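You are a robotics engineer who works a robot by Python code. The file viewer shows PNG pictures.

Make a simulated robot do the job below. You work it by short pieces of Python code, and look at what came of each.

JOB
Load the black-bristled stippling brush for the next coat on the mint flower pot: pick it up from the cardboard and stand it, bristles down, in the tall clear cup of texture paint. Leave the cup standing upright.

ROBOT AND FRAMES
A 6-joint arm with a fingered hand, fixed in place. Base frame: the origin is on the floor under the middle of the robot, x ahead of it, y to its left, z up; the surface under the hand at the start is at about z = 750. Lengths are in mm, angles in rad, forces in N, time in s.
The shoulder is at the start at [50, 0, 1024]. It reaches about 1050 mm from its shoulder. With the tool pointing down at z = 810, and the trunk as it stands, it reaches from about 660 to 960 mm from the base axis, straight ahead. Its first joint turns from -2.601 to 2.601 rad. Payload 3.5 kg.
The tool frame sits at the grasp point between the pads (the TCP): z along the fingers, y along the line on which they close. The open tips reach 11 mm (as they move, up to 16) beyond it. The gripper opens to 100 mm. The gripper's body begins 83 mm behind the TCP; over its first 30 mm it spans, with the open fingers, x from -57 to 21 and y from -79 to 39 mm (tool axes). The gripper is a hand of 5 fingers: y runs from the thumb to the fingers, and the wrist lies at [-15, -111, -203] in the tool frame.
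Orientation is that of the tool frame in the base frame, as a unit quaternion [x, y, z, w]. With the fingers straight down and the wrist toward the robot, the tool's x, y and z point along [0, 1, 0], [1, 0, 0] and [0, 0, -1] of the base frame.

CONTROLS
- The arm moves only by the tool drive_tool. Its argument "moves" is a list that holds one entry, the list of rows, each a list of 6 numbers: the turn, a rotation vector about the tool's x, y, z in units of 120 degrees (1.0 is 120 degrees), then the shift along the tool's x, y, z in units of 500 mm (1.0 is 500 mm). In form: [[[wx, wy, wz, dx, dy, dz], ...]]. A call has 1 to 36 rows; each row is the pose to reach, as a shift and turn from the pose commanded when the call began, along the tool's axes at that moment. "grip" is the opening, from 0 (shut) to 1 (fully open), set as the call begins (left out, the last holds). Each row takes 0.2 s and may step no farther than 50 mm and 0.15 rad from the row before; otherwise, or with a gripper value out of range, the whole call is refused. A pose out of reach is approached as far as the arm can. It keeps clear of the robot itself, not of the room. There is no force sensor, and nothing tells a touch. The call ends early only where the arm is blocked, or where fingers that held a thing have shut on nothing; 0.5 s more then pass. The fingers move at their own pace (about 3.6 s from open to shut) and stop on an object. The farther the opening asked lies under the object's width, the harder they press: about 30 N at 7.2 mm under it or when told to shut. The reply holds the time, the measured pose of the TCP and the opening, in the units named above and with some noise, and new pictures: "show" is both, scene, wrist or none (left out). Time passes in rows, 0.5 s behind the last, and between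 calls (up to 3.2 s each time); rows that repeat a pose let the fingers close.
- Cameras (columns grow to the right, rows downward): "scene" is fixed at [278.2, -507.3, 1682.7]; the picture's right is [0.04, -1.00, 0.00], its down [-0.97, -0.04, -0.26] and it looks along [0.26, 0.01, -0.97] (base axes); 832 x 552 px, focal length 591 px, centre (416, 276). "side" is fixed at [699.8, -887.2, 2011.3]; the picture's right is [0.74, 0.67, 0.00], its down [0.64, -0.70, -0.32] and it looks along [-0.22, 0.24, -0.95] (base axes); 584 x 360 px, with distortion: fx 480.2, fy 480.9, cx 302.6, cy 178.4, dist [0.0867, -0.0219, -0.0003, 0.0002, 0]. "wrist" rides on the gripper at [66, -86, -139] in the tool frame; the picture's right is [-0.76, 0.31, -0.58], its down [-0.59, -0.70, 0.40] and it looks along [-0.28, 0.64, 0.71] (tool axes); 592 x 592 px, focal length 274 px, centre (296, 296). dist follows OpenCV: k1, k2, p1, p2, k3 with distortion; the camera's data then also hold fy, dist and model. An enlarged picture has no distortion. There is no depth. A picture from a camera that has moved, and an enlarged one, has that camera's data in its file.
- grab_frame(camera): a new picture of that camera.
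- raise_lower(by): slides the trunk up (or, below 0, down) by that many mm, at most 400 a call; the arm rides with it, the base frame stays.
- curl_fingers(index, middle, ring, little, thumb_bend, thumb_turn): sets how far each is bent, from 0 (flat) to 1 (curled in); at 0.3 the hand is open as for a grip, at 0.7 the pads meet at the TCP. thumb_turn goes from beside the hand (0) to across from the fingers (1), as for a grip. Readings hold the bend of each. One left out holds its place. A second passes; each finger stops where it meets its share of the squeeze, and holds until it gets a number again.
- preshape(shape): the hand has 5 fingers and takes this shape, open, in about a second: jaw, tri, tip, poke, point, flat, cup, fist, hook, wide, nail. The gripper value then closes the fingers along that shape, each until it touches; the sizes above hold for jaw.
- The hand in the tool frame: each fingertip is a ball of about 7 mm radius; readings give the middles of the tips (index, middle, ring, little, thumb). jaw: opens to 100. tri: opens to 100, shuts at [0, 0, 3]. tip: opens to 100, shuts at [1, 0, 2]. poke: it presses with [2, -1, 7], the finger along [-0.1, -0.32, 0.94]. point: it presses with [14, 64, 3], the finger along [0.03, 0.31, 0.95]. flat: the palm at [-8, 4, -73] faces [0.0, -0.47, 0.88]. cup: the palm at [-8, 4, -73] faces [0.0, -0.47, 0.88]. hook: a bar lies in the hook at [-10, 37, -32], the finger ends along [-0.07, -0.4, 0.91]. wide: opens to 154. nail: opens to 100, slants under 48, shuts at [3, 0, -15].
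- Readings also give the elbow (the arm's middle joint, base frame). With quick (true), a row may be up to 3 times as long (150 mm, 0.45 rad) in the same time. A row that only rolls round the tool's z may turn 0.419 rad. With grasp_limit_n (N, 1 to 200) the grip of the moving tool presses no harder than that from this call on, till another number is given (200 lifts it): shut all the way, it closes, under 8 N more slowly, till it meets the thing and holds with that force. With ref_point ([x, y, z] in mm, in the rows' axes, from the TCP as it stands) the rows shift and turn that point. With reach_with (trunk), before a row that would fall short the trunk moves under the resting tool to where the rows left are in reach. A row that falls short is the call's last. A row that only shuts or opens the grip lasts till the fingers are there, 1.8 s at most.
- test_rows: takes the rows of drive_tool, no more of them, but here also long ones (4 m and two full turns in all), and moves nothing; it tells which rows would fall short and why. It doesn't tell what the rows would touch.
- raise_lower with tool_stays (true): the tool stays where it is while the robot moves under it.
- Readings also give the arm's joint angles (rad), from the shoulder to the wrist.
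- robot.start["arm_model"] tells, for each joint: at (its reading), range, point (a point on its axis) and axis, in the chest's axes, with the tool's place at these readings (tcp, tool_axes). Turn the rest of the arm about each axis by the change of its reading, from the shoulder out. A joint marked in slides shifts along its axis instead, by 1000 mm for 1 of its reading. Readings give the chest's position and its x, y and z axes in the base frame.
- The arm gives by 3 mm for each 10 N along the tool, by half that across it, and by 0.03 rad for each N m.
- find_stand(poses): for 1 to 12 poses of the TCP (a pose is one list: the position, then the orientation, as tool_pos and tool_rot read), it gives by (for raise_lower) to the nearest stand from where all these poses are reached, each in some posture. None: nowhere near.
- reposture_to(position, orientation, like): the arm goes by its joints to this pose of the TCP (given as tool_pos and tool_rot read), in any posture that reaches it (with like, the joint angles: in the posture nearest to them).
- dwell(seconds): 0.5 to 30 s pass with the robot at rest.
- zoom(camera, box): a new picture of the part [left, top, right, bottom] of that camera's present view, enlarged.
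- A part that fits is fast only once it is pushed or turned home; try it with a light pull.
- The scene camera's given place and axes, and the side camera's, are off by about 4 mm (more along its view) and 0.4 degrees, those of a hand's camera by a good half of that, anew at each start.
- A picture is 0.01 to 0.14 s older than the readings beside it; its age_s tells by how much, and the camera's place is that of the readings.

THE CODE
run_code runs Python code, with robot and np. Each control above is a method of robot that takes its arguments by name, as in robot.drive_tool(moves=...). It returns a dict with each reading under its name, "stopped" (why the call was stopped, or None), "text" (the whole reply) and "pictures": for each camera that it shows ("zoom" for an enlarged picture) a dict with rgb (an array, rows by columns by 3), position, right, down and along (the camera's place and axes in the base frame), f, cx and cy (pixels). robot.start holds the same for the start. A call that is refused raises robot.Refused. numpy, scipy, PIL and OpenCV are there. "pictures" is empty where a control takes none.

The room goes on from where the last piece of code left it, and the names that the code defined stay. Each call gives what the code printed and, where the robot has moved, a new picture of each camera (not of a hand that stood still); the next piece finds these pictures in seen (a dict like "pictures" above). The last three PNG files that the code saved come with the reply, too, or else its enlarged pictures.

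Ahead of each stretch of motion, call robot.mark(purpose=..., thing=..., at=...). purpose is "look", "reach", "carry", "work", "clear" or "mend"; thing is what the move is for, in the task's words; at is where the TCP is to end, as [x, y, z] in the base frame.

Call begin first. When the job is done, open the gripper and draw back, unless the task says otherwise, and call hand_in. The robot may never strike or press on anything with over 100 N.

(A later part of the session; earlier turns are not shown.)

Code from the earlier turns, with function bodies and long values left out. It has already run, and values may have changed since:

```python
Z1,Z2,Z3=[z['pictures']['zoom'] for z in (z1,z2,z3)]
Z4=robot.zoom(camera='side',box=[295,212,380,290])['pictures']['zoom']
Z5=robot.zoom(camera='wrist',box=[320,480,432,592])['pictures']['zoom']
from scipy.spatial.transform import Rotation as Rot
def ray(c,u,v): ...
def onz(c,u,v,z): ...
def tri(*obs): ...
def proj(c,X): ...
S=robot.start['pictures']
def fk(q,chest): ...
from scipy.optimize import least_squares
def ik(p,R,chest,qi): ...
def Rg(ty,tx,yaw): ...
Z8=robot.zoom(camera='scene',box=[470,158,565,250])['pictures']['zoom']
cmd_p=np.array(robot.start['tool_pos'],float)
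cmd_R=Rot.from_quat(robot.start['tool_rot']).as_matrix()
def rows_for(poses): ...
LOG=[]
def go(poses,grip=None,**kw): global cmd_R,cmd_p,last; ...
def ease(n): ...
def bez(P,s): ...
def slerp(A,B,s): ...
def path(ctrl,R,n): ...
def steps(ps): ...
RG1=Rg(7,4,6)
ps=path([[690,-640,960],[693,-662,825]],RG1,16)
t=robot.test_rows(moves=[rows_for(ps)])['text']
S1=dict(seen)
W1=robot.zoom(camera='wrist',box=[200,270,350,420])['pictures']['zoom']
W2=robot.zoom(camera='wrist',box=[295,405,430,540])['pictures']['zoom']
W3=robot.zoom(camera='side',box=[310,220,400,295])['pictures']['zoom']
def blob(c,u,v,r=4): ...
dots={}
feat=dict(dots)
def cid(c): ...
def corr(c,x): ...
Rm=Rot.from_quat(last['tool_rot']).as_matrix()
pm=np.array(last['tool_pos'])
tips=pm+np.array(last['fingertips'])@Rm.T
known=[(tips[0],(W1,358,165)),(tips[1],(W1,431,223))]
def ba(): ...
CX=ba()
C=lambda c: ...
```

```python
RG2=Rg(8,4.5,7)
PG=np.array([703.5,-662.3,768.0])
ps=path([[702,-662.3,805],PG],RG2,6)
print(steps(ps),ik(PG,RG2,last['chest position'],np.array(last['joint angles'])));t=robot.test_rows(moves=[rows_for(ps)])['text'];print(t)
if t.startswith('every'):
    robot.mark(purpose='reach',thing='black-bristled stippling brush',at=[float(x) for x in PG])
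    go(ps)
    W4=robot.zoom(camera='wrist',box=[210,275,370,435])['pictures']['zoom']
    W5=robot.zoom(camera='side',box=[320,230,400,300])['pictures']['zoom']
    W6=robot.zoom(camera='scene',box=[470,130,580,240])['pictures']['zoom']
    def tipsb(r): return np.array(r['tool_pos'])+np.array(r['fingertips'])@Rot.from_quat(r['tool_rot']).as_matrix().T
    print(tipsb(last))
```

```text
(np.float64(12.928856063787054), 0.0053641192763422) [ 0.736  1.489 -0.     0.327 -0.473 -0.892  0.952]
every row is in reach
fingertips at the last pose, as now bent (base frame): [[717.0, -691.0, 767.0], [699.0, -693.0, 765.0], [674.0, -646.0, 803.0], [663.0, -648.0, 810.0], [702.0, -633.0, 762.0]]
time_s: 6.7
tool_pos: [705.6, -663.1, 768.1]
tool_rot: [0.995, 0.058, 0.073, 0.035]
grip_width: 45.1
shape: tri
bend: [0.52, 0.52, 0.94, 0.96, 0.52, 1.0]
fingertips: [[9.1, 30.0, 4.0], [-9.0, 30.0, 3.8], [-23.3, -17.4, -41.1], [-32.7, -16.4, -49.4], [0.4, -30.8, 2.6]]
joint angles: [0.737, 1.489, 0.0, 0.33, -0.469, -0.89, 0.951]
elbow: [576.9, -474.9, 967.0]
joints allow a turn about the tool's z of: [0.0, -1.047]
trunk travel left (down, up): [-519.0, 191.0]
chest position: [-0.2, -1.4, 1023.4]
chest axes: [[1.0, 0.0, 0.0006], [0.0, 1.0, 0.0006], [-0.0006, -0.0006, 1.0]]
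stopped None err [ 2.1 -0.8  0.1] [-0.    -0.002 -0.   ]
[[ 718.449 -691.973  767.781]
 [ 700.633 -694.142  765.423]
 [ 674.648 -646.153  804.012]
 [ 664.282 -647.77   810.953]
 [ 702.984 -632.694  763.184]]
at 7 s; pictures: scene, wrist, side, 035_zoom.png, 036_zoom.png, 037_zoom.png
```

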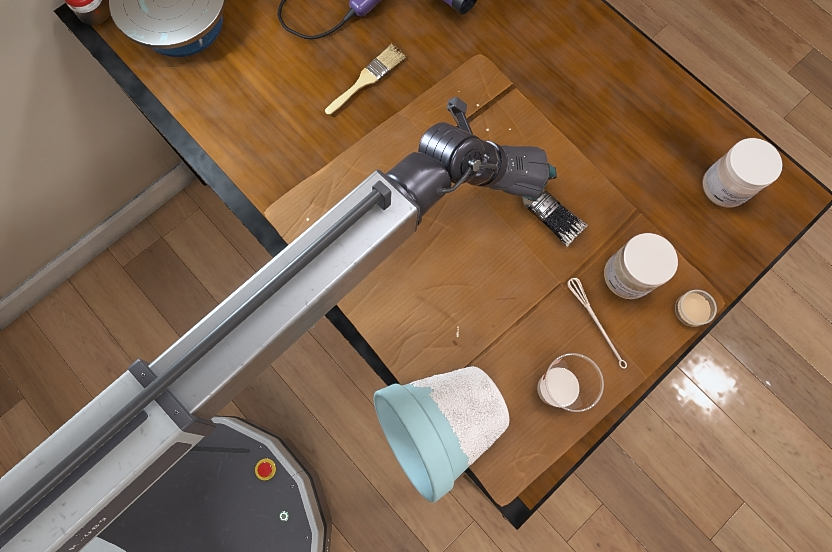

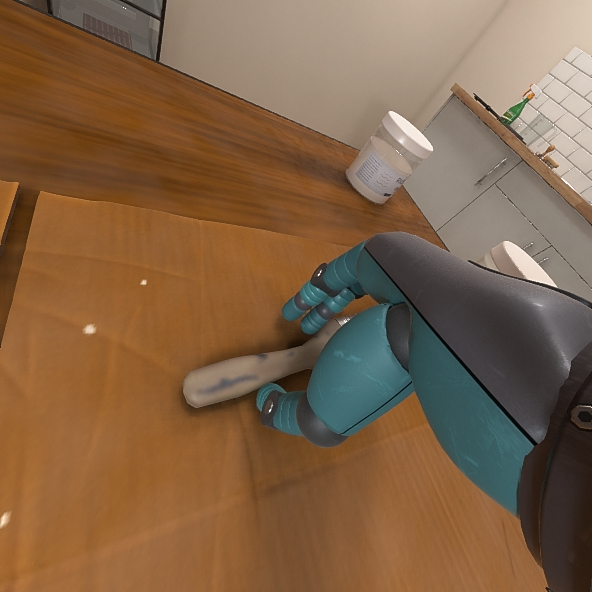

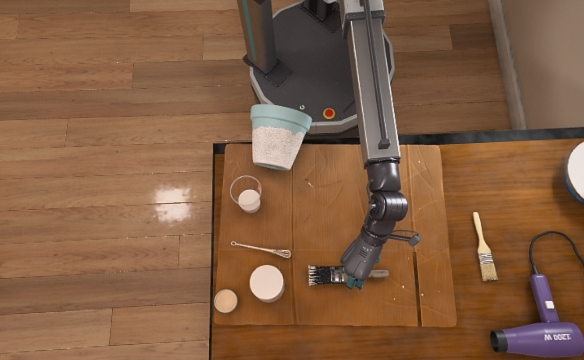

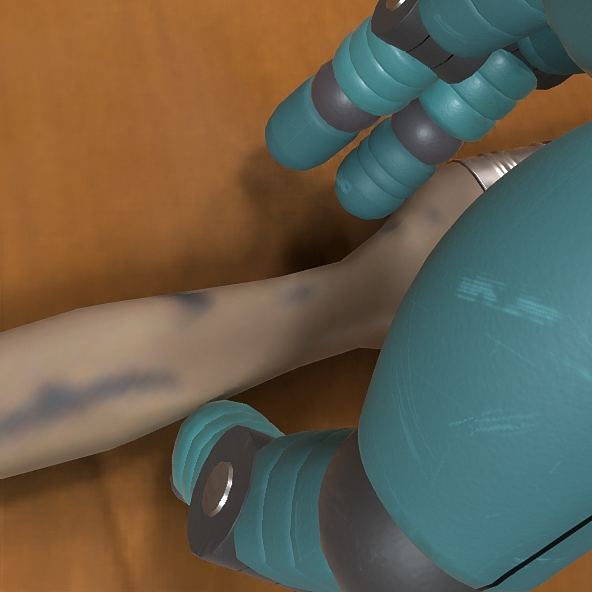

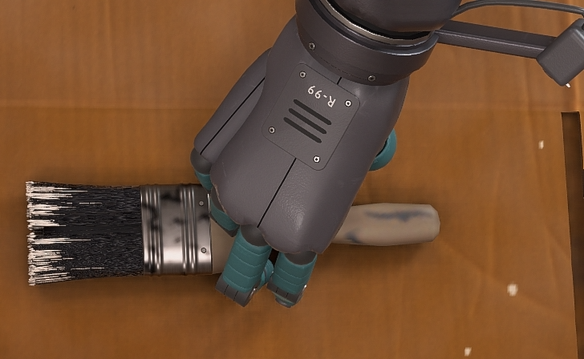

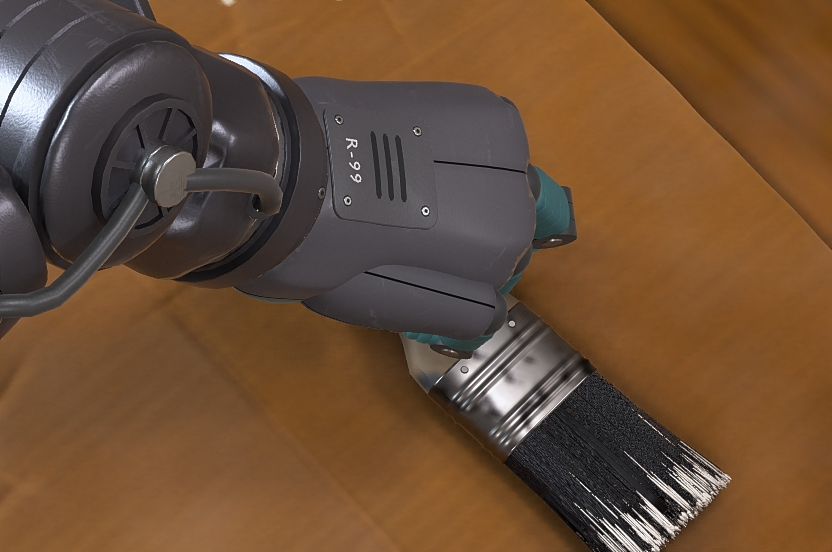

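```python
S2=dict(seen)
W7=robot.zoom(camera='wrist',box=[170,260,370,460])['pictures']['zoom']
W8=robot.zoom(camera='scene',box=[500,170,610,260])['pictures']['zoom']
W9=robot.zoom(camera='scene',box=[360,330,620,540])['pictures']['zoom']
for n,(u,v) in dict(a=(89,329),b=(143,282)).items():
    o=blob(S2['wrist'],u,v,10);print(n,o[1:],onz(C(o[0]),*o[1:],755.3));feat[n]=feat[n]+[o]
CX=ba()
print('rivL',tri((C(W6),464.5,369.5),(C(W5),202,203)),'rivR',tri((C(W6),512,323.5),(C(W5),203,250)))
print('mark',tri((C(W4),50,400),(C(W5),404,215)),onz(C(W4),50,400,770.5),onz(C(W4),176,379,770))
for n,uv in dict(end=(438,223),brL=(27,182),brR=(29,285),f1=(175,185),f2=(175,275),w1=(385,203),w2=(385,246)).items(): print(n,onz(C(W5),*uv,764))
```

```text
a (np.float64(89.76128564523924), np.float64(329.5943450942484)) [ 797.97  -613.849  755.3  ]
b (np.float64(143.90672874737157), np.float64(282.5932712526284)) [ 800.466 -652.644  755.3  ]
cost 10.236734311664712 54
[[ 1.19  -2.081  3.681  0.003  0.002 -0.004]
 [-0.272  0.011 -1.333  0.     0.001 -0.   ]
 [ 0.815 -1.159 -0.185 -0.001  0.002  0.003]]
a [ 798.831 -614.339  754.474] [0.723 1.035 1.59 ]
b [ 801.331 -653.171  754.569] [0.742 1.119 1.573]
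c [ 765.183 -548.203  754.689] [0.618 0.876 1.587]
d [ 620.532 -316.837  754.559] [0.749 0.843 1.605]
e [ 659.044 -431.046  754.627] [0.695 0.862 1.6  ]
rivL [ 608.651 -650.996  771.133] [0.585 0.823 1.516]
rivR [ 607.952 -673.543  772.99 ] [0.959 1.006 2.769]
mark [ 709.107 -660.286  769.771] [0.609 1.042 1.736]
markend [ 690.488 -658.295  769.173] [0.595 0.995 1.687]
brL [ 521.65  -637.546  764.736] [1.227 1.01  2.036]
brR [ 521.528 -686.81   766.202] [1.236 1.179 2.127]
rim [ 358.421 -721.022  876.512] [1.109 1.112 3.226]
paint [ 358.517 -720.879  793.545] [1.116 1.136 3.525]
rivL (array([ 656.916, -689.967,  774.543]), [0.9, 0.9]) rivR (array([ 672.909, -706.342,  775.138]), [0.0, 0.0])
mark (array([ 731.896, -624.532,  768.848]), [3.4, 3.4]) [ 728.651 -623.256  770.5  ] [ 714.582 -636.76   770.   ]
end [ 750.427 -615.729  764.   ]
brL [ 585.607 -738.724  764.   ]
brR [ 620.343 -775.597  764.   ]
f1 [ 641.31  -689.877  764.   ]
f2 [ 670.425 -723.281  764.   ]
w1 [ 724.63  -625.896  764.   ]
w2 [ 738.136 -642.268  764.   ]
at 7 s; pictures: 039_zoom.png, 040_zoom.png, 041_zoom.png
```

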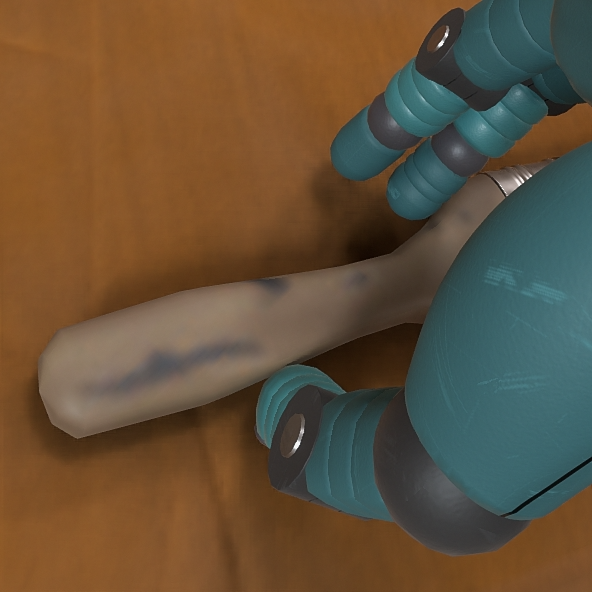

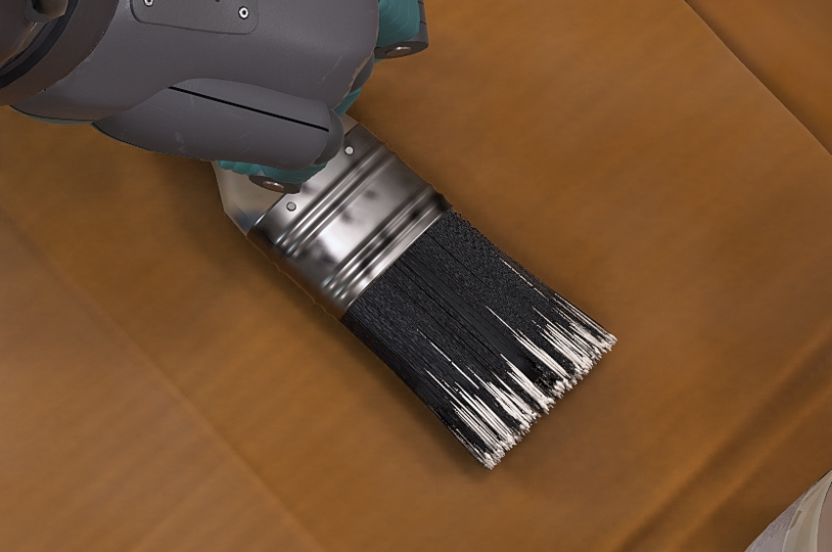

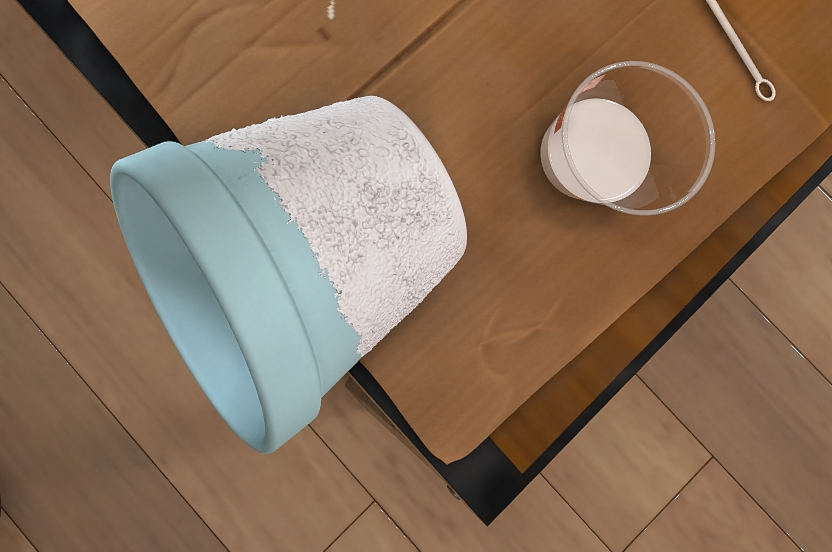

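```python
V1=robot.zoom(camera='side',box=[320,230,400,300])['pictures']['zoom']
V2=robot.zoom(camera='side',box=[355,250,415,305])['pictures']['zoom']
V3=robot.zoom(camera='wrist',box=[170,260,370,460])['pictures']['zoom']
for c in (W5,V1,V2,W4,V3,S2['wrist']): print({a:b for a,b in c.items() if a!='rgb'})
print(proj(C(V1),[798.8,-614.3,754.5]),proj(C(V1),[801.3,-653.2,754.5]),proj(C(V1),[728.65,-623.3,770]))
print(np.abs(V3['rgb'].astype(float)-W7['rgb']).mean(),np.abs(V1['rgb'].astype(float)-W5['rgb']).mean())
```

```text
{'position': array([ 699.8, -887.2, 2011.3]), 'right': array([0.739, 0.674, 0.   ]), 'down': array([ 0.638, -0.7  , -0.321]), 'along': array([-0.216,  0.237, -0.947]), 'f': 2481.6, 'cx': -3.3, 'cy': -265.1, 'age_s': 0.103}
{'position': array([ 699.8, -887.2, 2011.3]), 'right': array([0.739, 0.674, 0.   ]), 'down': array([ 0.638, -0.7  , -0.321]), 'along': array([-0.216,  0.237, -0.947]), 'f': 2481.6, 'cx': -3.3, 'cy': -265.1, 'age_s': 0.103}
{'position': array([ 699.8, -887.2, 2011.3]), 'right': array([0.739, 0.674, 0.   ]), 'down': array([ 0.638, -0.7  , -0.321]), 'along': array([-0.216,  0.237, -0.947]), 'f': 3164.8, 'cx': -247.4, 'cy': -468.6, 'age_s': 0.103}
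{'position': array([ 739.9, -562.8,  908.5]), 'right': array([-0.795, -0.362,  0.485]), 'down': array([-0.598,  0.602, -0.529]), 'along': array([-0.101, -0.711, -0.696]), 'f': 1014.6, 'cx': 318.2, 'cy': 77.7, 'age_s': 0.019}
{'position': array([ 739.9, -562.8,  908.5]), 'right': array([-0.795, -0.362,  0.485]), 'down': array([-0.598,  0.602, -0.529]), 'along': array([-0.101, -0.711, -0.696]), 'f': 811.7, 'cx': 373.0, 'cy': 106.6, 'age_s': 0.019}
{'position': array([ 739.9, -562.8,  908.5]), 'right': array([-0.795, -0.362,  0.485]), 'down': array([-0.598,  0.602, -0.529]), 'along': array([-0.101, -0.711, -0.696]), 'f': 274.2, 'cx': 296.0, 'cy': 296.0, 'age_s': 0.019}
[512.107 289.49 ] [466.838 352.247] [396.378 202.725]
9.671551619186754 0.7976606123046005
at 7 s; pictures: 042_zoom.png, 043_zoom.png, 044_zoom.png
```

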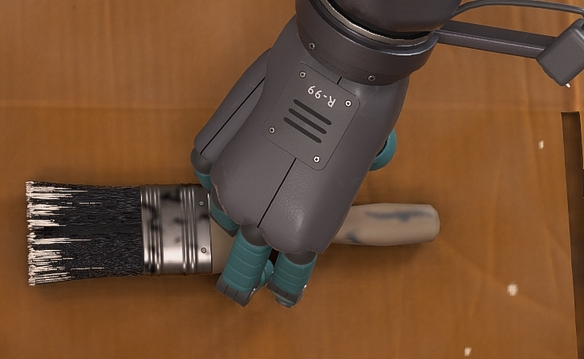

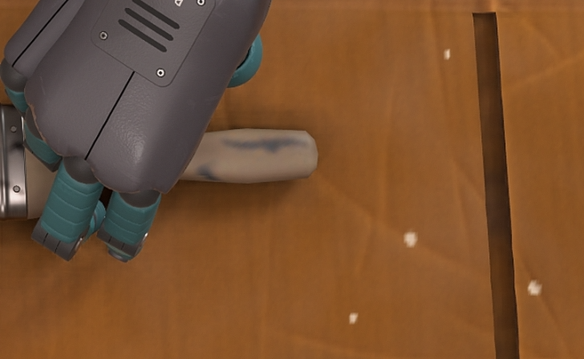

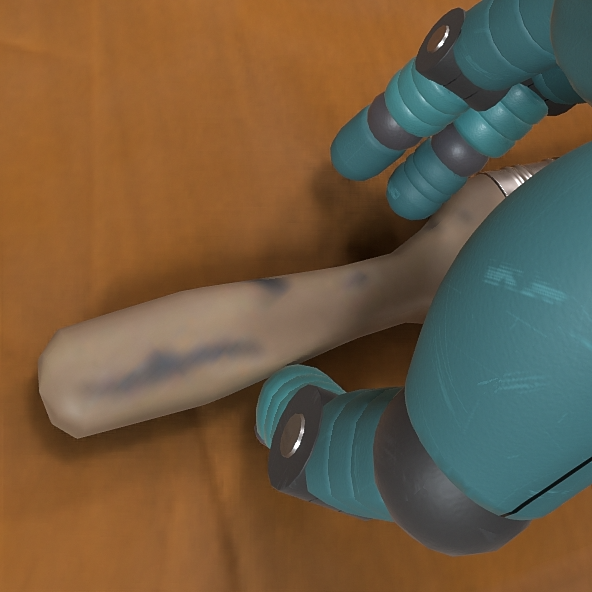

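```python
last=robot.dwell(seconds=0.5);print(last['text'])
V1=robot.zoom(camera='side',box=[320,235,400,305])['pictures']['zoom']
V2=robot.zoom(camera='scene',box=[500,160,610,260])['pictures']['zoom']
V3=robot.zoom(camera='wrist',box=[170,260,370,460])['pictures']['zoom']
print(tipsb(last))
```

```text
time_s: 7.3
tool_pos: [705.4, -663.2, 768.2]
tool_rot: [0.995, 0.059, 0.073, 0.034]
grip_width: 45.4
shape: tri
bend: [0.52, 0.52, 0.94, 0.96, 0.52, 1.0]
fingertips: [[9.1, 30.0, 4.0], [-9.1, 29.8, 3.5], [-23.3, -17.4, -41.1], [-32.7, -16.4, -49.4], [0.4, -30.8, 2.6]]
joint angles: [0.737, 1.489, 0.0, 0.33, -0.469, -0.89, 0.949]
elbow: [576.9, -474.9, 967.0]
trunk travel left (down, up): [-519.0, 191.0]
chest position: [-0.2, -1.4, 1023.3]
chest axes: [[1.0, 0.0, 0.0006], [0.0, 1.0, 0.0006], [-0.0006, -0.0006, 1.0]]
[[ 718.31  -692.044  767.826]
 [ 700.334 -694.044  765.733]
 [ 674.418 -646.386  804.148]
 [ 664.057 -648.037  811.089]
 [ 702.718 -632.79   763.341]]
at 7 s; pictures: scene, wrist, side, 046_zoom.png, 047_zoom.png, 048_zoom.png
```

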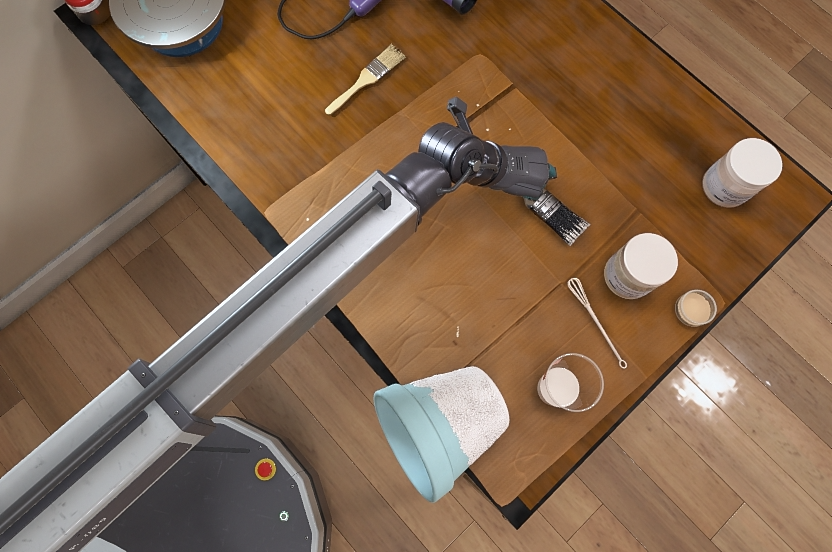

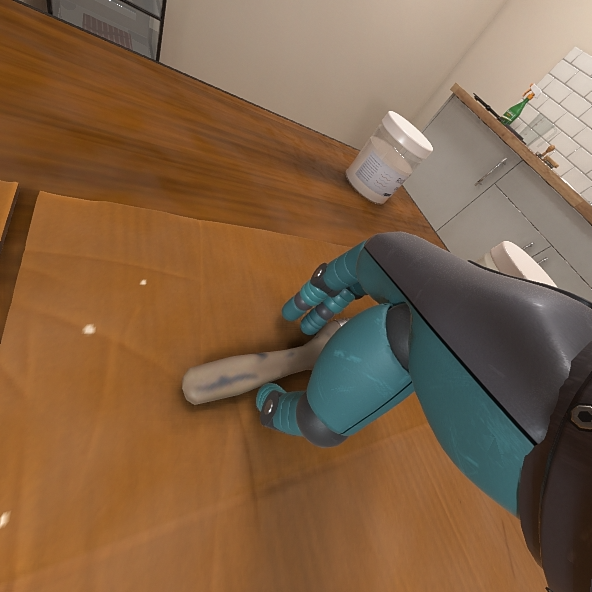

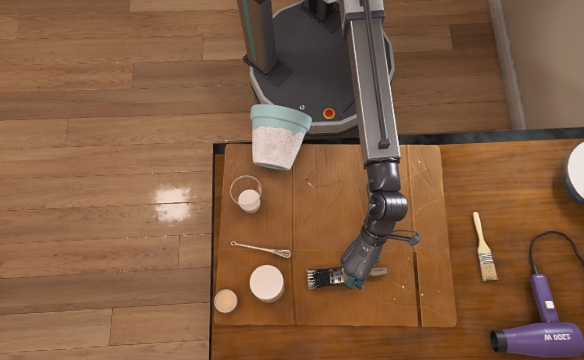

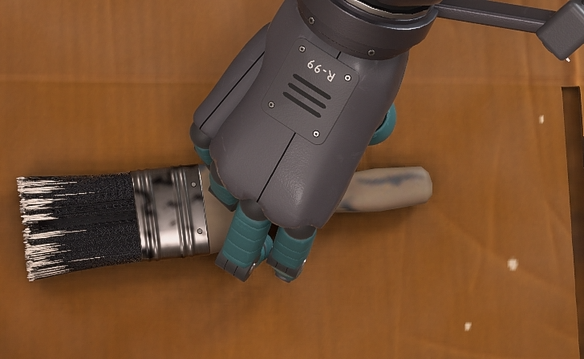

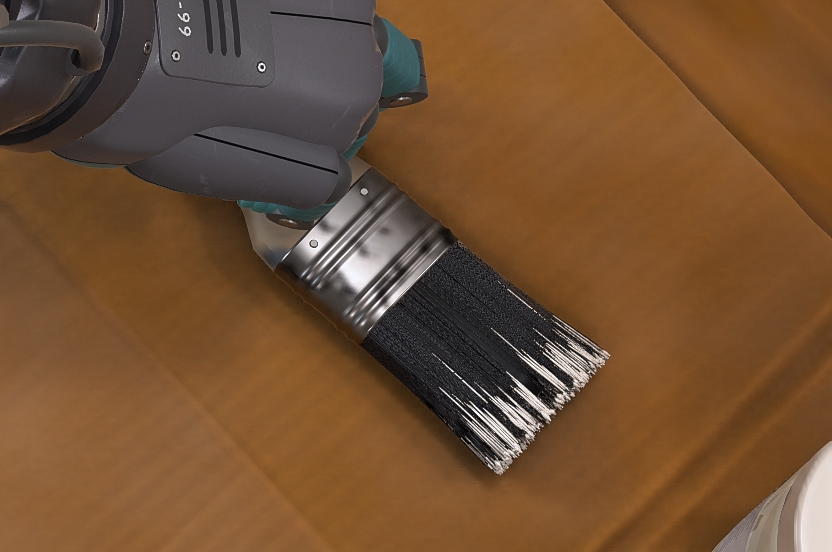

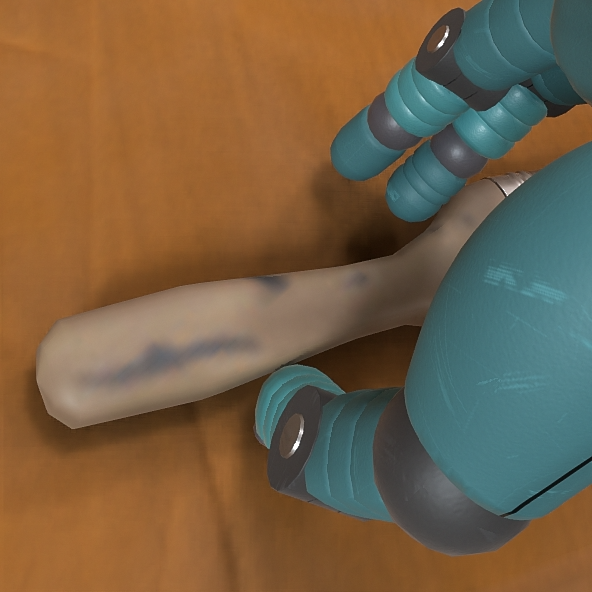

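```python
rl=tri((C(V2),313.5,243.5),(C(V1),193,185));rr=tri((C(V2),364,191.5),(C(V1),199,231));print(rl,rr)
print('mark',tri((C(V3),156,355),(C(V1),396,179)),onz(C(V3),156,355,769.8),onz(C(V3),260,343,769.2))
P={}
for n,uv in dict(end=(431,184),brL=(18,178),brR=(29,281),f1=(166,168),f2=(176,258),w1=(375,168),w2=(380,211)).items(): P[n]=onz(C(V1),*uv,763.5);print(n,P[n])
tip=(P['brL']+P['brR'])/2;d=P['end']-tip;print(tip,np.linalg.norm(d),np.degrees(np.arctan2(d[1],d[0])))
u=d/np.linalg.norm(d)
g=P['end']-u*28;g[2]=768;print(g)
qn=np.array(last['joint angles']);ch=last['chest position']
for a in [(0,0,49),(0,0,52),(-4,0,50),(-8,0,50),(-8,3,50)]: print(a,ik(g,Rg(*a),ch,qn))
```

```text
(array([ 656.653, -694.336,  771.531]), [0.2, 0.2]) (array([ 673.579, -709.455,  772.525]), [0.2, 0.2])
mark (array([ 729.328, -624.296,  770.749]), [0.4, 0.4]) [ 729.662 -624.768  769.8  ] [ 714.546 -638.115  769.2  ]
end [ 743.556 -612.842  763.5  ]
brL [ 589.503 -749.507  763.5  ]
brR [ 627.34  -783.122  763.5  ]
f1 [ 640.768 -695.975  763.5  ]
f2 [ 673.483 -725.917  763.5  ]
w1 [ 717.877 -625.556  763.5  ]
w2 [ 733.261 -640.261  763.5  ]
[ 608.421 -766.314  763.5  ] 204.48786703803242 48.63564186120015
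[ 725.053 -633.856  768.   ]
(0, 0, 49) [ 0.776  1.507 -0.     0.336  0.049 -0.862 -0.08 ]
(0, 0, 52) [ 0.784  1.507  0.     0.337  0.095 -0.866 -0.158]
(-4, 0, 50) [ 0.761  1.508 -0.     0.335 -0.023 -0.858 -0.077]
(-8, 0, 50) [ 0.744  1.507 -0.     0.335 -0.11  -0.855 -0.048]
(-8, 3, 50) [ 0.746  1.499 -0.     0.325 -0.106 -0.795 -0.052]
at 7 s; pictures: none, as the robot has not moved
```

```python
OFF=np.array([1.6,-0.6,0.1])
RG3=Rg(-8,3,50)
PG=np.array([726.6,-632.2,766.8])
ps=path([(cmd_p+PG-OFF)/2+[0,0,8],PG-OFF],RG3,8)
print(steps(ps),[round(ik(p+OFF,R,ch,qn)[3],3) for p,R in ps]);t=robot.test_rows(moves=[rows_for(ps)])['text'];print(t)
n_=np.array([-u[1],u[0],0])
for p,R in ps:
    T=p+OFF+np.array(last['fingertips'])[[0,1,4]]@R.T-[725.5,-633,754.5];print(np.round(T@u),np.round(T@n_),np.round(T[:,2],1))
if t.startswith('every'):
    robot.mark(purpose='reach',thing='black-bristled stippling brush',at=[float(x) for x in PG])
    go(ps)
    V3=robot.zoom(camera='wrist',box=[200,260,380,440])['pictures']['zoom']
    V1=robot.zoom(camera='side',box=[320,235,400,305])['pictures']['zoom']
    print(tipsb(last))
```

```text
(np.float64(6.034425043444831), 0.12794154883283215) [np.float64(0.327), np.float64(0.325), np.float64(0.323), np.float64(0.322), np.float64(0.322), np.float64(0.323), np.float64(0.324), np.float64(0.325)]
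every row is in reach
fingertips at the last pose, as now bent (base frame): [[754.0, -646.0, 763.0], [742.0, -658.0, 765.0], [700.0, -633.0, 809.0], [695.0, -640.0, 818.0], [703.0, -613.0, 762.0]]
[-45. -59. -13.] [-34. -22.  19.] [14.2 12.6  9.5]
[-38. -53. -11.] [-34. -24.  21.] [15.3 14.3 10.5]
[-29. -45.  -9.] [-34. -26.  24.] [16.  15.7 11.3]
[-19. -36.  -6.] [-34. -27.  26.] [15.7 16.2 11.5]
[-10. -27.  -4.] [-33. -29.  28.] [14.5 15.8 11.1]
[ -1. -19.  -2.] [-32. -30.  29.] [12.5 14.6 10.2]
[  6. -12.  -1.] [-31. -30.  30.] [10.3 13.   9. ]
[11. -7.  0.] [-30. -30.  30.] [ 8.6 11.6  8.1]
time_s: 9.3
tool_pos: [727.2, -633.3, 766.3]
tool_rot: [0.903, 0.423, -0.053, 0.051]
grip_width: 45.4
shape: tri
bend: [0.52, 0.52, 0.94, 0.96, 0.52, 1.0]
fingertips: [[9.1, 30.0, 4.0], [-9.1, 28.1, 3.9], [-23.3, -17.4, -41.1], [-32.7, -16.4, -49.4], [-1.4, -30.3, 2.9]]
joint angles: [0.742, 1.497, 0.0, 0.326, -0.112, -0.796, -0.047]
elbow: [571.3, -475.1, 972.8]
joints allow a turn about the tool's z of: [0.524, -0.175]
trunk travel left (down, up): [-519.0, 191.0]
chest position: [-0.3, -1.3, 1023.4]
chest axes: [[1.0, 0.0, 0.0007], [0.0, 1.0, 0.0005], [-0.0007, -0.0005, 1.0]]
stopped None err [ 2.2 -1.7 -0.4] [ 0.003  0.003 -0.   ]
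[[ 755.867 -646.049  762.498]
 [ 742.827 -658.634  765.035]
 [ 701.142 -634.267  809.369]
 [ 696.366 -640.899  818.932]
 [ 702.839 -615.463  762.193]]
at 9 s; pictures: scene, wrist, side, 052_zoom.png, 053_zoom.png
```

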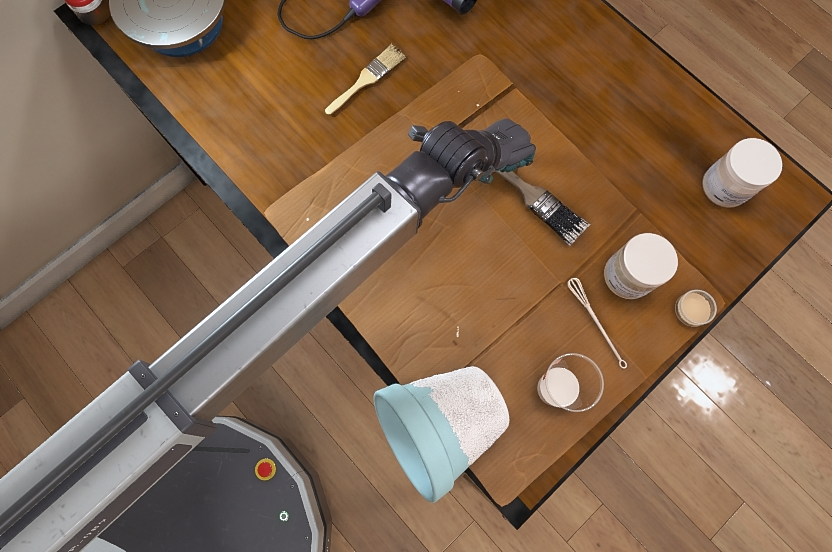

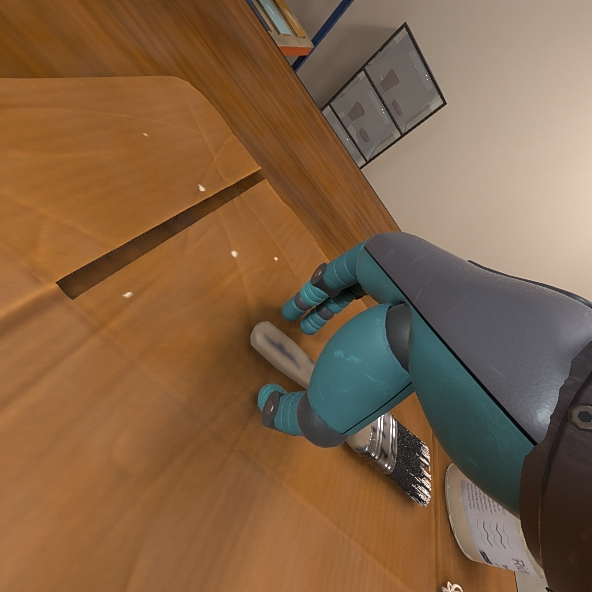

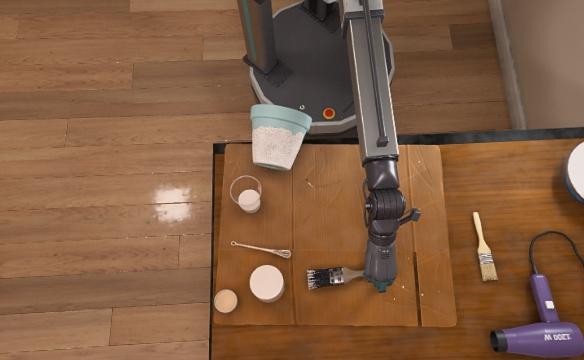

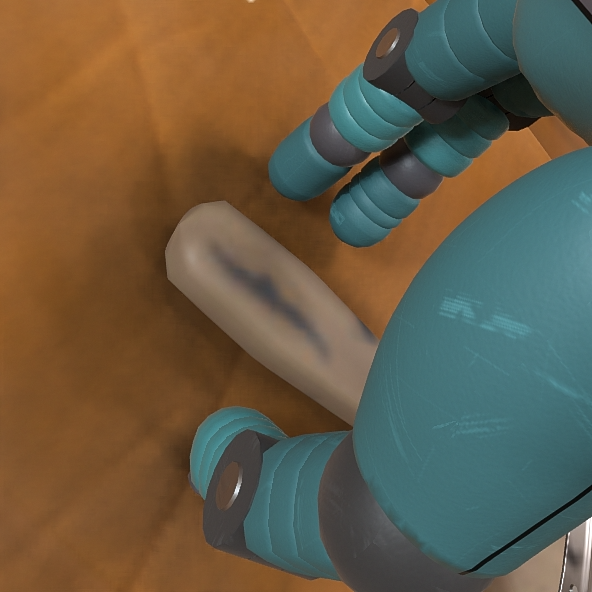

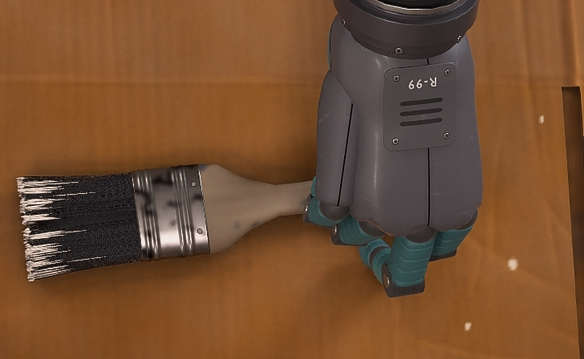

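```python
print(onz(C(V3),264,289,770))
go([(cmd_p+[0,0,0.0],cmd_R)],grip=0.0)
V3=robot.zoom(camera='wrist',box=[200,260,380,440])['pictures']['zoom']
V1=robot.zoom(camera='side',box=[320,235,400,305])['pictures']['zoom']
print(tipsb(last))
```

```text
[ 730.258 -624.65   770.   ]
time_s: 11.8
tool_pos: [726.9, -632.6, 766.4]
tool_rot: [0.904, 0.421, -0.052, 0.053]
grip_width: 10.8
shape: tri
bend: [0.67, 0.66, 0.98, 1.0, 0.61, 1.0]
fingertips: [[7.4, 11.0, 2.9], [-9.1, 12.7, 3.5], [-23.6, -18.4, -46.3], [-31.1, -18.1, -57.5], [0.4, -16.8, 2.5]]
joint angles: [0.742, 1.497, 0.0, 0.326, -0.112, -0.796, -0.044]
elbow: [567.6, -473.7, 972.7]
joints allow a turn about the tool's z of: [0.524, -0.175]
trunk travel left (down, up): [-519.0, 191.0]
chest position: [-0.2, -1.4, 1023.4]
chest axes: [[1.0, 0.0, 0.0006], [0.0, 1.0, 0.0005], [-0.0006, -0.0005, 1.0]]
stopped None err [ 1.9 -1.  -0.3] [ 0.    -0.001 -0.005]
[[ 739.927 -634.452  763.078]
 [ 730.639 -648.092  764.861]
 [ 699.973 -632.196  814.504]
 [ 695.956 -636.492  826.636]
 [ 714.152 -621.897  762.998]]
at 12 s; pictures: scene, wrist, side, 056_zoom.png, 057_zoom.png
```

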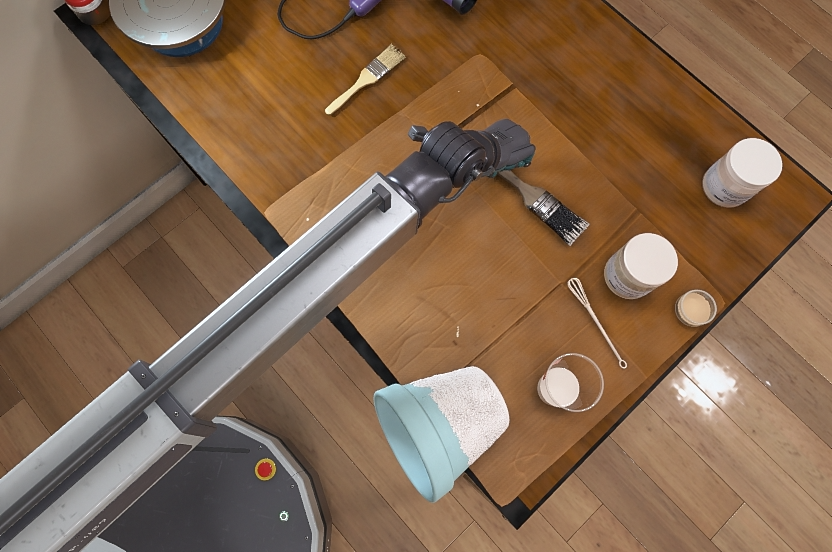

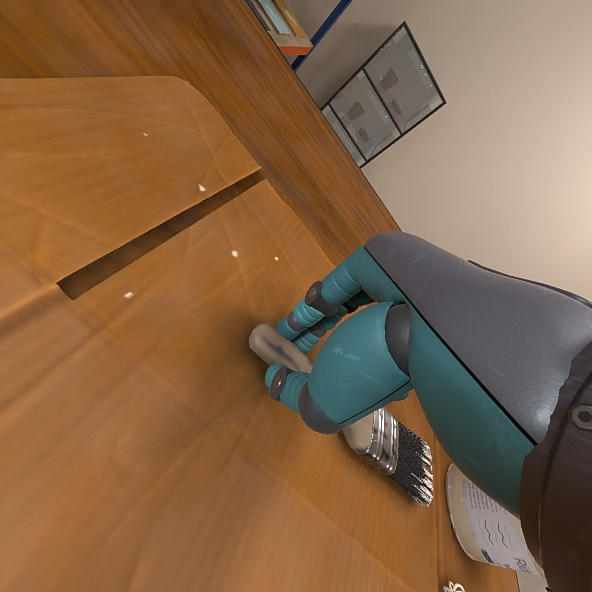

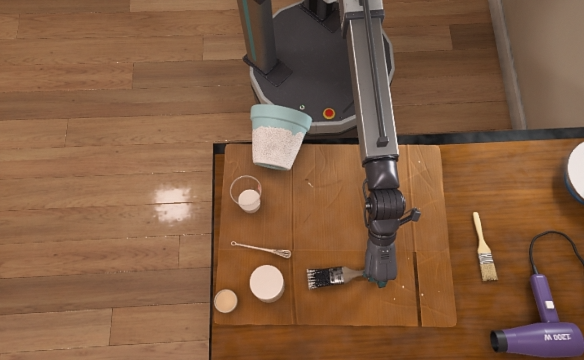

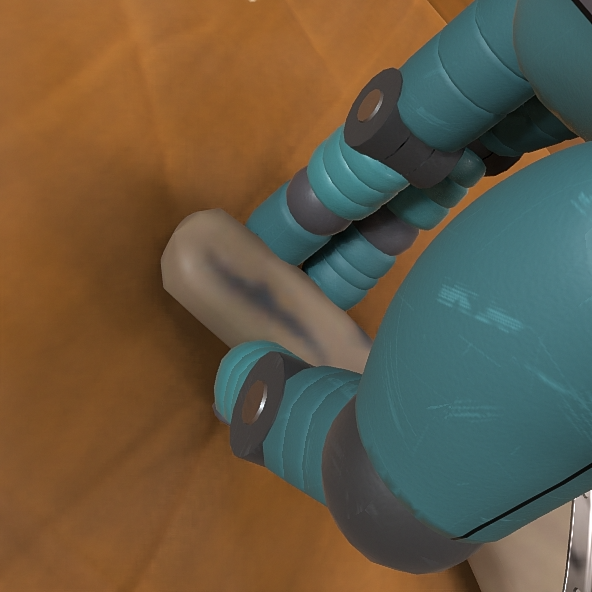

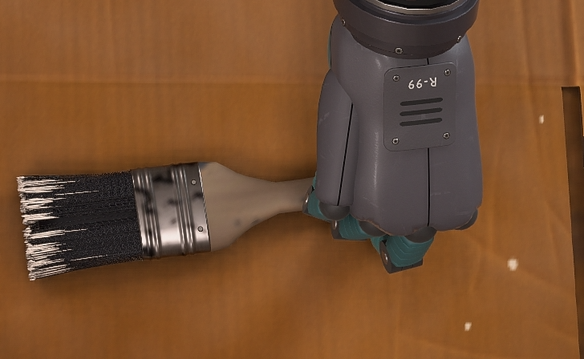

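```python
def pose(r): return np.array(r['tool_pos'],float),Rot.from_quat(r['tool_rot']).as_matrix()
pm,Rm=pose(last)
tipw=(onz(C(V1),18,177,763.5)+onz(C(V1),29,281,763.5))/2
neck=onz(C(V1),280,197.5,763.5)
u=neck-tipw;u/=np.linalg.norm(u);print(tipw,neck,np.degrees(np.arctan2(u[1],u[0])))
B0=np.array([u,[-u[1],u[0],0],[0,0,1]]).T   # brush axes: along, width, face toward the hand
Bt=Rm.T@B0; tipt=Rm.T@(tipw-pm);print(Bt,tipt)
G0=robot.zoom(camera='wrist',box=[325,390,450,515])['pictures']['zoom']
print('jar lid',tri((C(S['scene']),650,260),(C(S['side']),266.5,282)))
CUP=np.array([358.5,-721,0.])
def Bpose(az,lean):
    w=np.array([np.cos(np.radians(az)),np.sin(np.radians(az)),0]);z=np.array([0,0,1.]);l=np.radians(lean)
    uu=z*np.cos(l)-w*np.sin(l);ww=w*np.cos(l)+z*np.sin(l)
    return np.array([uu,np.cross(ww,uu),ww]).T
AZ=212
RA=Bpose(AZ,0)@Bt.T;PA=CUP+[0,0,900]-RA@tipt
p0,R0=cmd_p.copy(),cmd_R.copy()
ctrl=[p0,p0+[-15,5,190],PA+[150,10,40],PA]
def carry(s): return bez(ctrl,s),slerp(R0,RA,1-(1-s)**1.5)
q=np.array(last['joint angles'])
for s in np.linspace(0,1,16):
    p,R=carry(s);q=ik(p+OFF,R,ch,q);print(round(s,2),p.round(),(p+R@tipt).round(),q)
S_A=0.2
ps=[carry(s*S_A) for s in ease(7)];print(steps(ps))
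t=robot.test_rows(moves=[rows_for(ps+[carry(s) for s in np.linspace(.25,1,16)]+[(PA-[0,0,140],RA)])])['text'];print(t)
```

```text
[ 608.255 -766.131  763.5  ] [ 692.27  -668.702  763.5  ] 49.22829971338339
[[ 0.99   0.009 -0.139]
 [ 0.016 -0.999  0.052]
 [-0.138 -0.054 -0.989]] [-176.449   -5.671   27.371]
jar lid (array([ 545.242, -845.31 ,  845.212]), [0.4, 0.4])
0.0 [ 725. -632.  767.] [ 607. -766.  764.] [ 0.743  1.497 -0.     0.325 -0.109 -0.793 -0.047]
0.07 [ 720. -632.  804.] [ 600. -761.  774.] [ 0.782  1.539  0.     0.316  0.067 -0.82  -0.081]
0.13 [ 710. -634.  841.] [ 592. -757.  785.] [ 0.825  1.576 -0.     0.308  0.233 -0.852 -0.105]
0.2 [ 695. -638.  876.] [ 583. -752.  796.] [ 0.872  1.608 -0.     0.3    0.387 -0.887 -0.121]
0.27 [ 678. -644.  909.] [ 572. -748.  809.] [ 0.922  1.635 -0.     0.294  0.53  -0.925 -0.127]
0.33 [ 656. -651.  941.] [ 560. -743.  822.] [ 0.973  1.657 -0.     0.288  0.663 -0.965 -0.126]
0.4 [ 632. -659.  970.] [ 547. -739.  835.] [ 1.026  1.675  0.     0.282  0.785 -1.005 -0.117]
0.47 [ 606. -668.  997.] [ 532. -735.  849.] [ 1.079  1.688  0.     0.277  0.897 -1.046 -0.103]
0.53 [ 577. -677. 1020.] [ 515. -732.  862.] [ 1.131  1.697 -0.     0.273  1.    -1.085 -0.084]
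0.6 [ 547. -686. 1041.] [ 497. -729.  875.] [ 1.183  1.702  0.     0.27   1.093 -1.123 -0.062]
0.67 [ 516. -695. 1058.] [ 477. -727.  886.] [ 1.234  1.704  0.     0.266  1.177 -1.159 -0.039]
0.73 [ 484. -703. 1071.] [ 456. -725.  896.] [ 1.284  1.702 -0.     0.263  1.252 -1.194 -0.017]
0.8 [ 452. -711. 1080.] [ 434. -724.  902.] [ 1.332  1.697  0.     0.26   1.318 -1.228  0.003]
0.87 [ 420. -717. 1084.] [ 410. -722.  906.] [ 1.378  1.688  0.     0.258  1.374 -1.262  0.018]
0.93 [ 388. -722. 1084.] [ 385. -721.  905.] [ 1.423  1.676  0.     0.255  1.418 -1.296  0.026]
1.0 [ 357. -725. 1079.] [ 359. -721.  900.] [ 1.465  1.662  0.     0.252  1.445 -1.332  0.022]
(np.float64(21.042874706257003), 0.08387789234396968)
every row is in reach
fingertips at the last pose, as now bent (base frame): [[367.0, -733.0, 946.0], [367.0, -734.0, 929.0], [306.0, -733.0, 921.0], [297.0, -739.0, 915.0], [352.0, -709.0, 937.0]]
at 12 s; pictures: scene, wrist, side, 059_zoom.png
```

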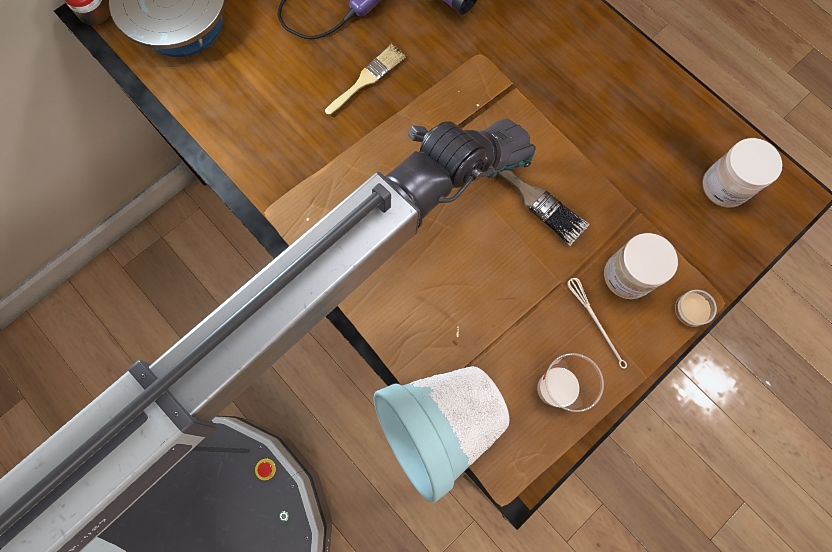

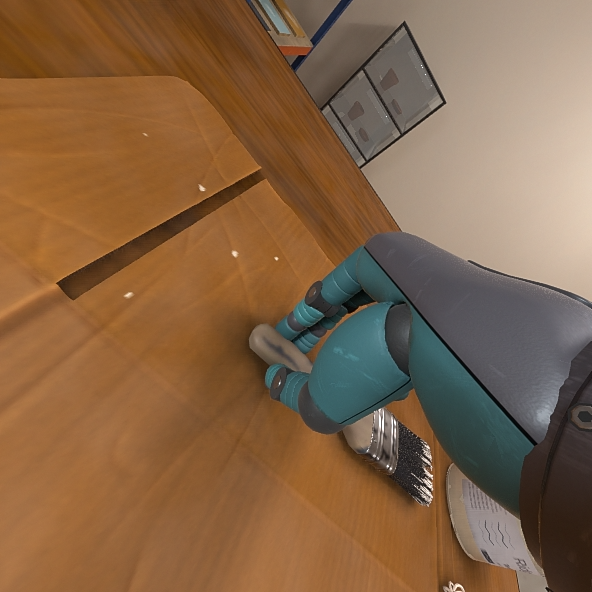

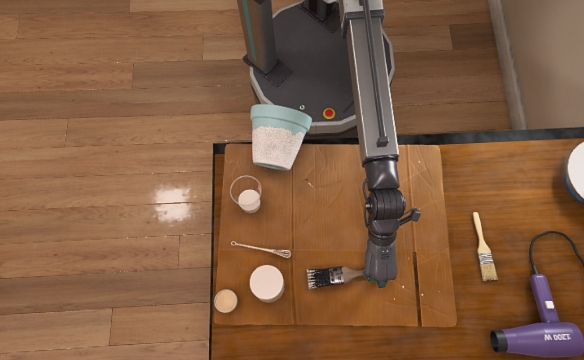

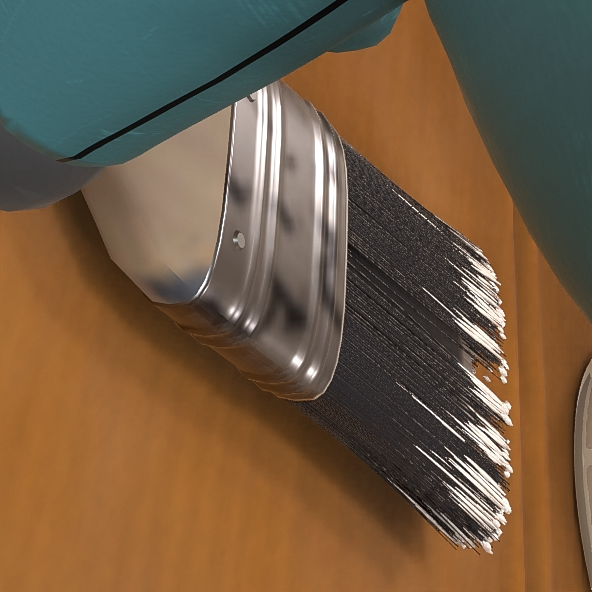

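```python
robot.mark(purpose='carry',thing='black-bristled stippling brush',at=[float(x) for x in PA])
go(ps)
G1=robot.zoom(camera='wrist',box=[325,390,450,515])['pictures']['zoom']
V3=robot.zoom(camera='wrist',box=[200,260,380,440])['pictures']['zoom']
```

```text
time_s: 13.5
tool_pos: [697.6, -638.4, 874.5]
tool_rot: [0.912, 0.381, 0.155, -0.008]
grip_width: 0.2
shape: tri
bend: [0.71, 0.71, 0.94, 0.96, 0.7, 1.0]
fingertips: [[8.6, 4.3, 0.8], [-8.8, 3.5, 4.5], [-24.6, -16.9, -41.3], [-33.3, -15.3, -50.2], [-0.1, -7.6, 2.4]]
joint angles: [0.869, 1.606, 0.0, 0.302, 0.374, -0.885, -0.12]
elbow: [490.7, -518.2, 1050.0]
joints allow a turn about the tool's z of: [0.873, -0.524]
trunk travel left (down, up): [-519.0, 191.0]
chest position: [-0.4, -1.5, 1023.4]
chest axes: [[1.0, 0.0001, 0.0008], [-0.0001, 1.0, 0.0007], [-0.0008, -0.0007, 1.0]]
stopped in row 7: the held thing left the tool; the commanded pose is now the measured one
stopped stopped in row 7: the held thing left the tool; the commanded pose is now the measured one err [ 2.186  0.011 -1.438] [-0.008  0.01  -0.   ]
at 13 s; pictures: scene, wrist, side, 063_zoom.png, 064_zoom.png
```

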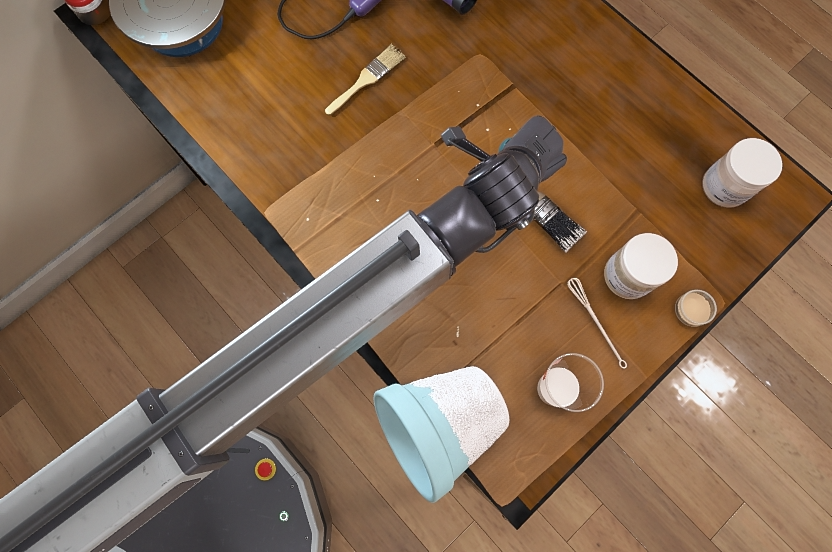

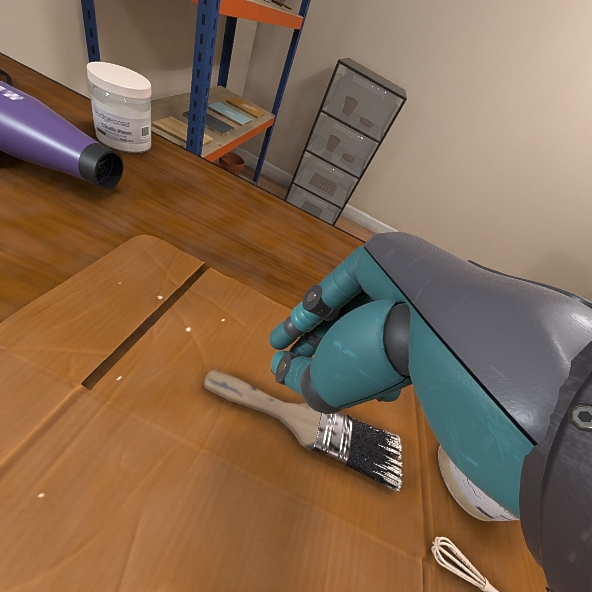

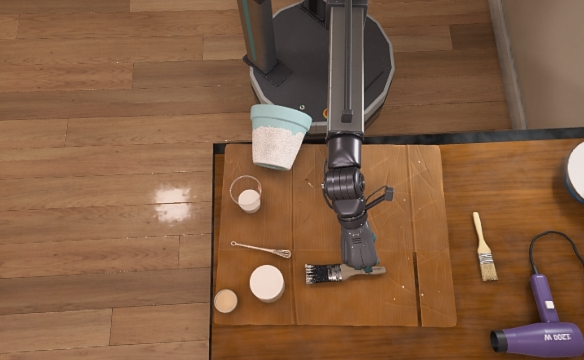

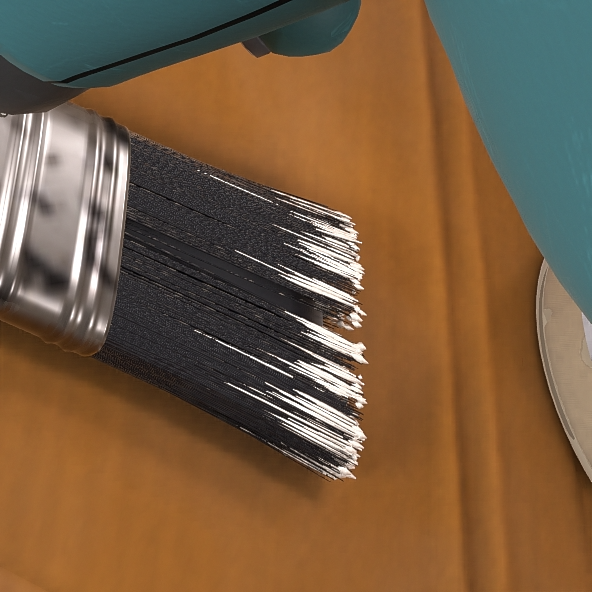

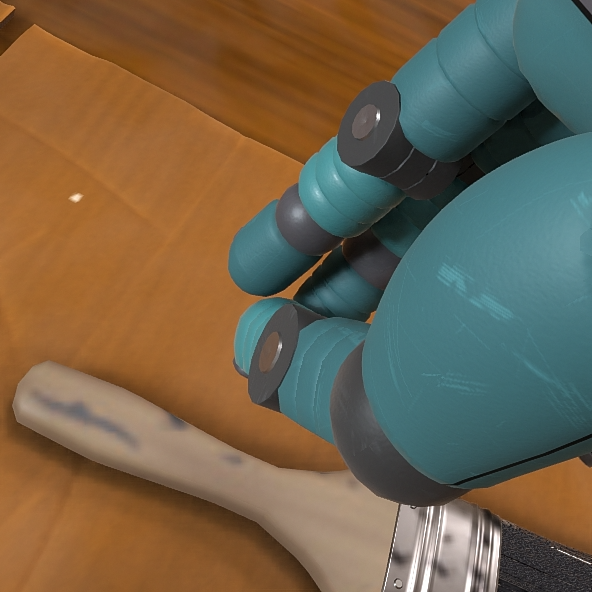

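```python
cmd_p,cmd_R=pose(last);S3=dict(seen)
V1=robot.zoom(camera='side',box=[300,240,400,305])['pictures']['zoom']
V2=robot.zoom(camera='scene',box=[500,160,610,260])['pictures']['zoom']
V4=robot.zoom(camera='wrist',box=[195,325,345,475])['pictures']['zoom']
for n,(u_,v_) in dict(a=(188,329),b=(223,320),c=(119,378)).items():
    o=blob(S3['wrist'],u_,v_,7);print(n,o[1:],onz(C(o[0]),*o[1:],754.5))
print(V4['age_s'],V1['age_s'],V2['age_s'])
```

```text
a (np.float64(188.37714347731713), np.float64(329.4183850662036)) [ 798.435 -616.006  754.5  ]
b (np.float64(223.17996061053668), np.float64(320.0494830132939)) [ 801.209 -654.908  754.5  ]
c (np.float64(119.20142348754449), np.float64(378.1996441281139)) [ 764.736 -549.675  754.5  ]
0.041 0.092 0.078
at 13 s; pictures: 066_zoom.png, 067_zoom.png, 068_zoom.png
```

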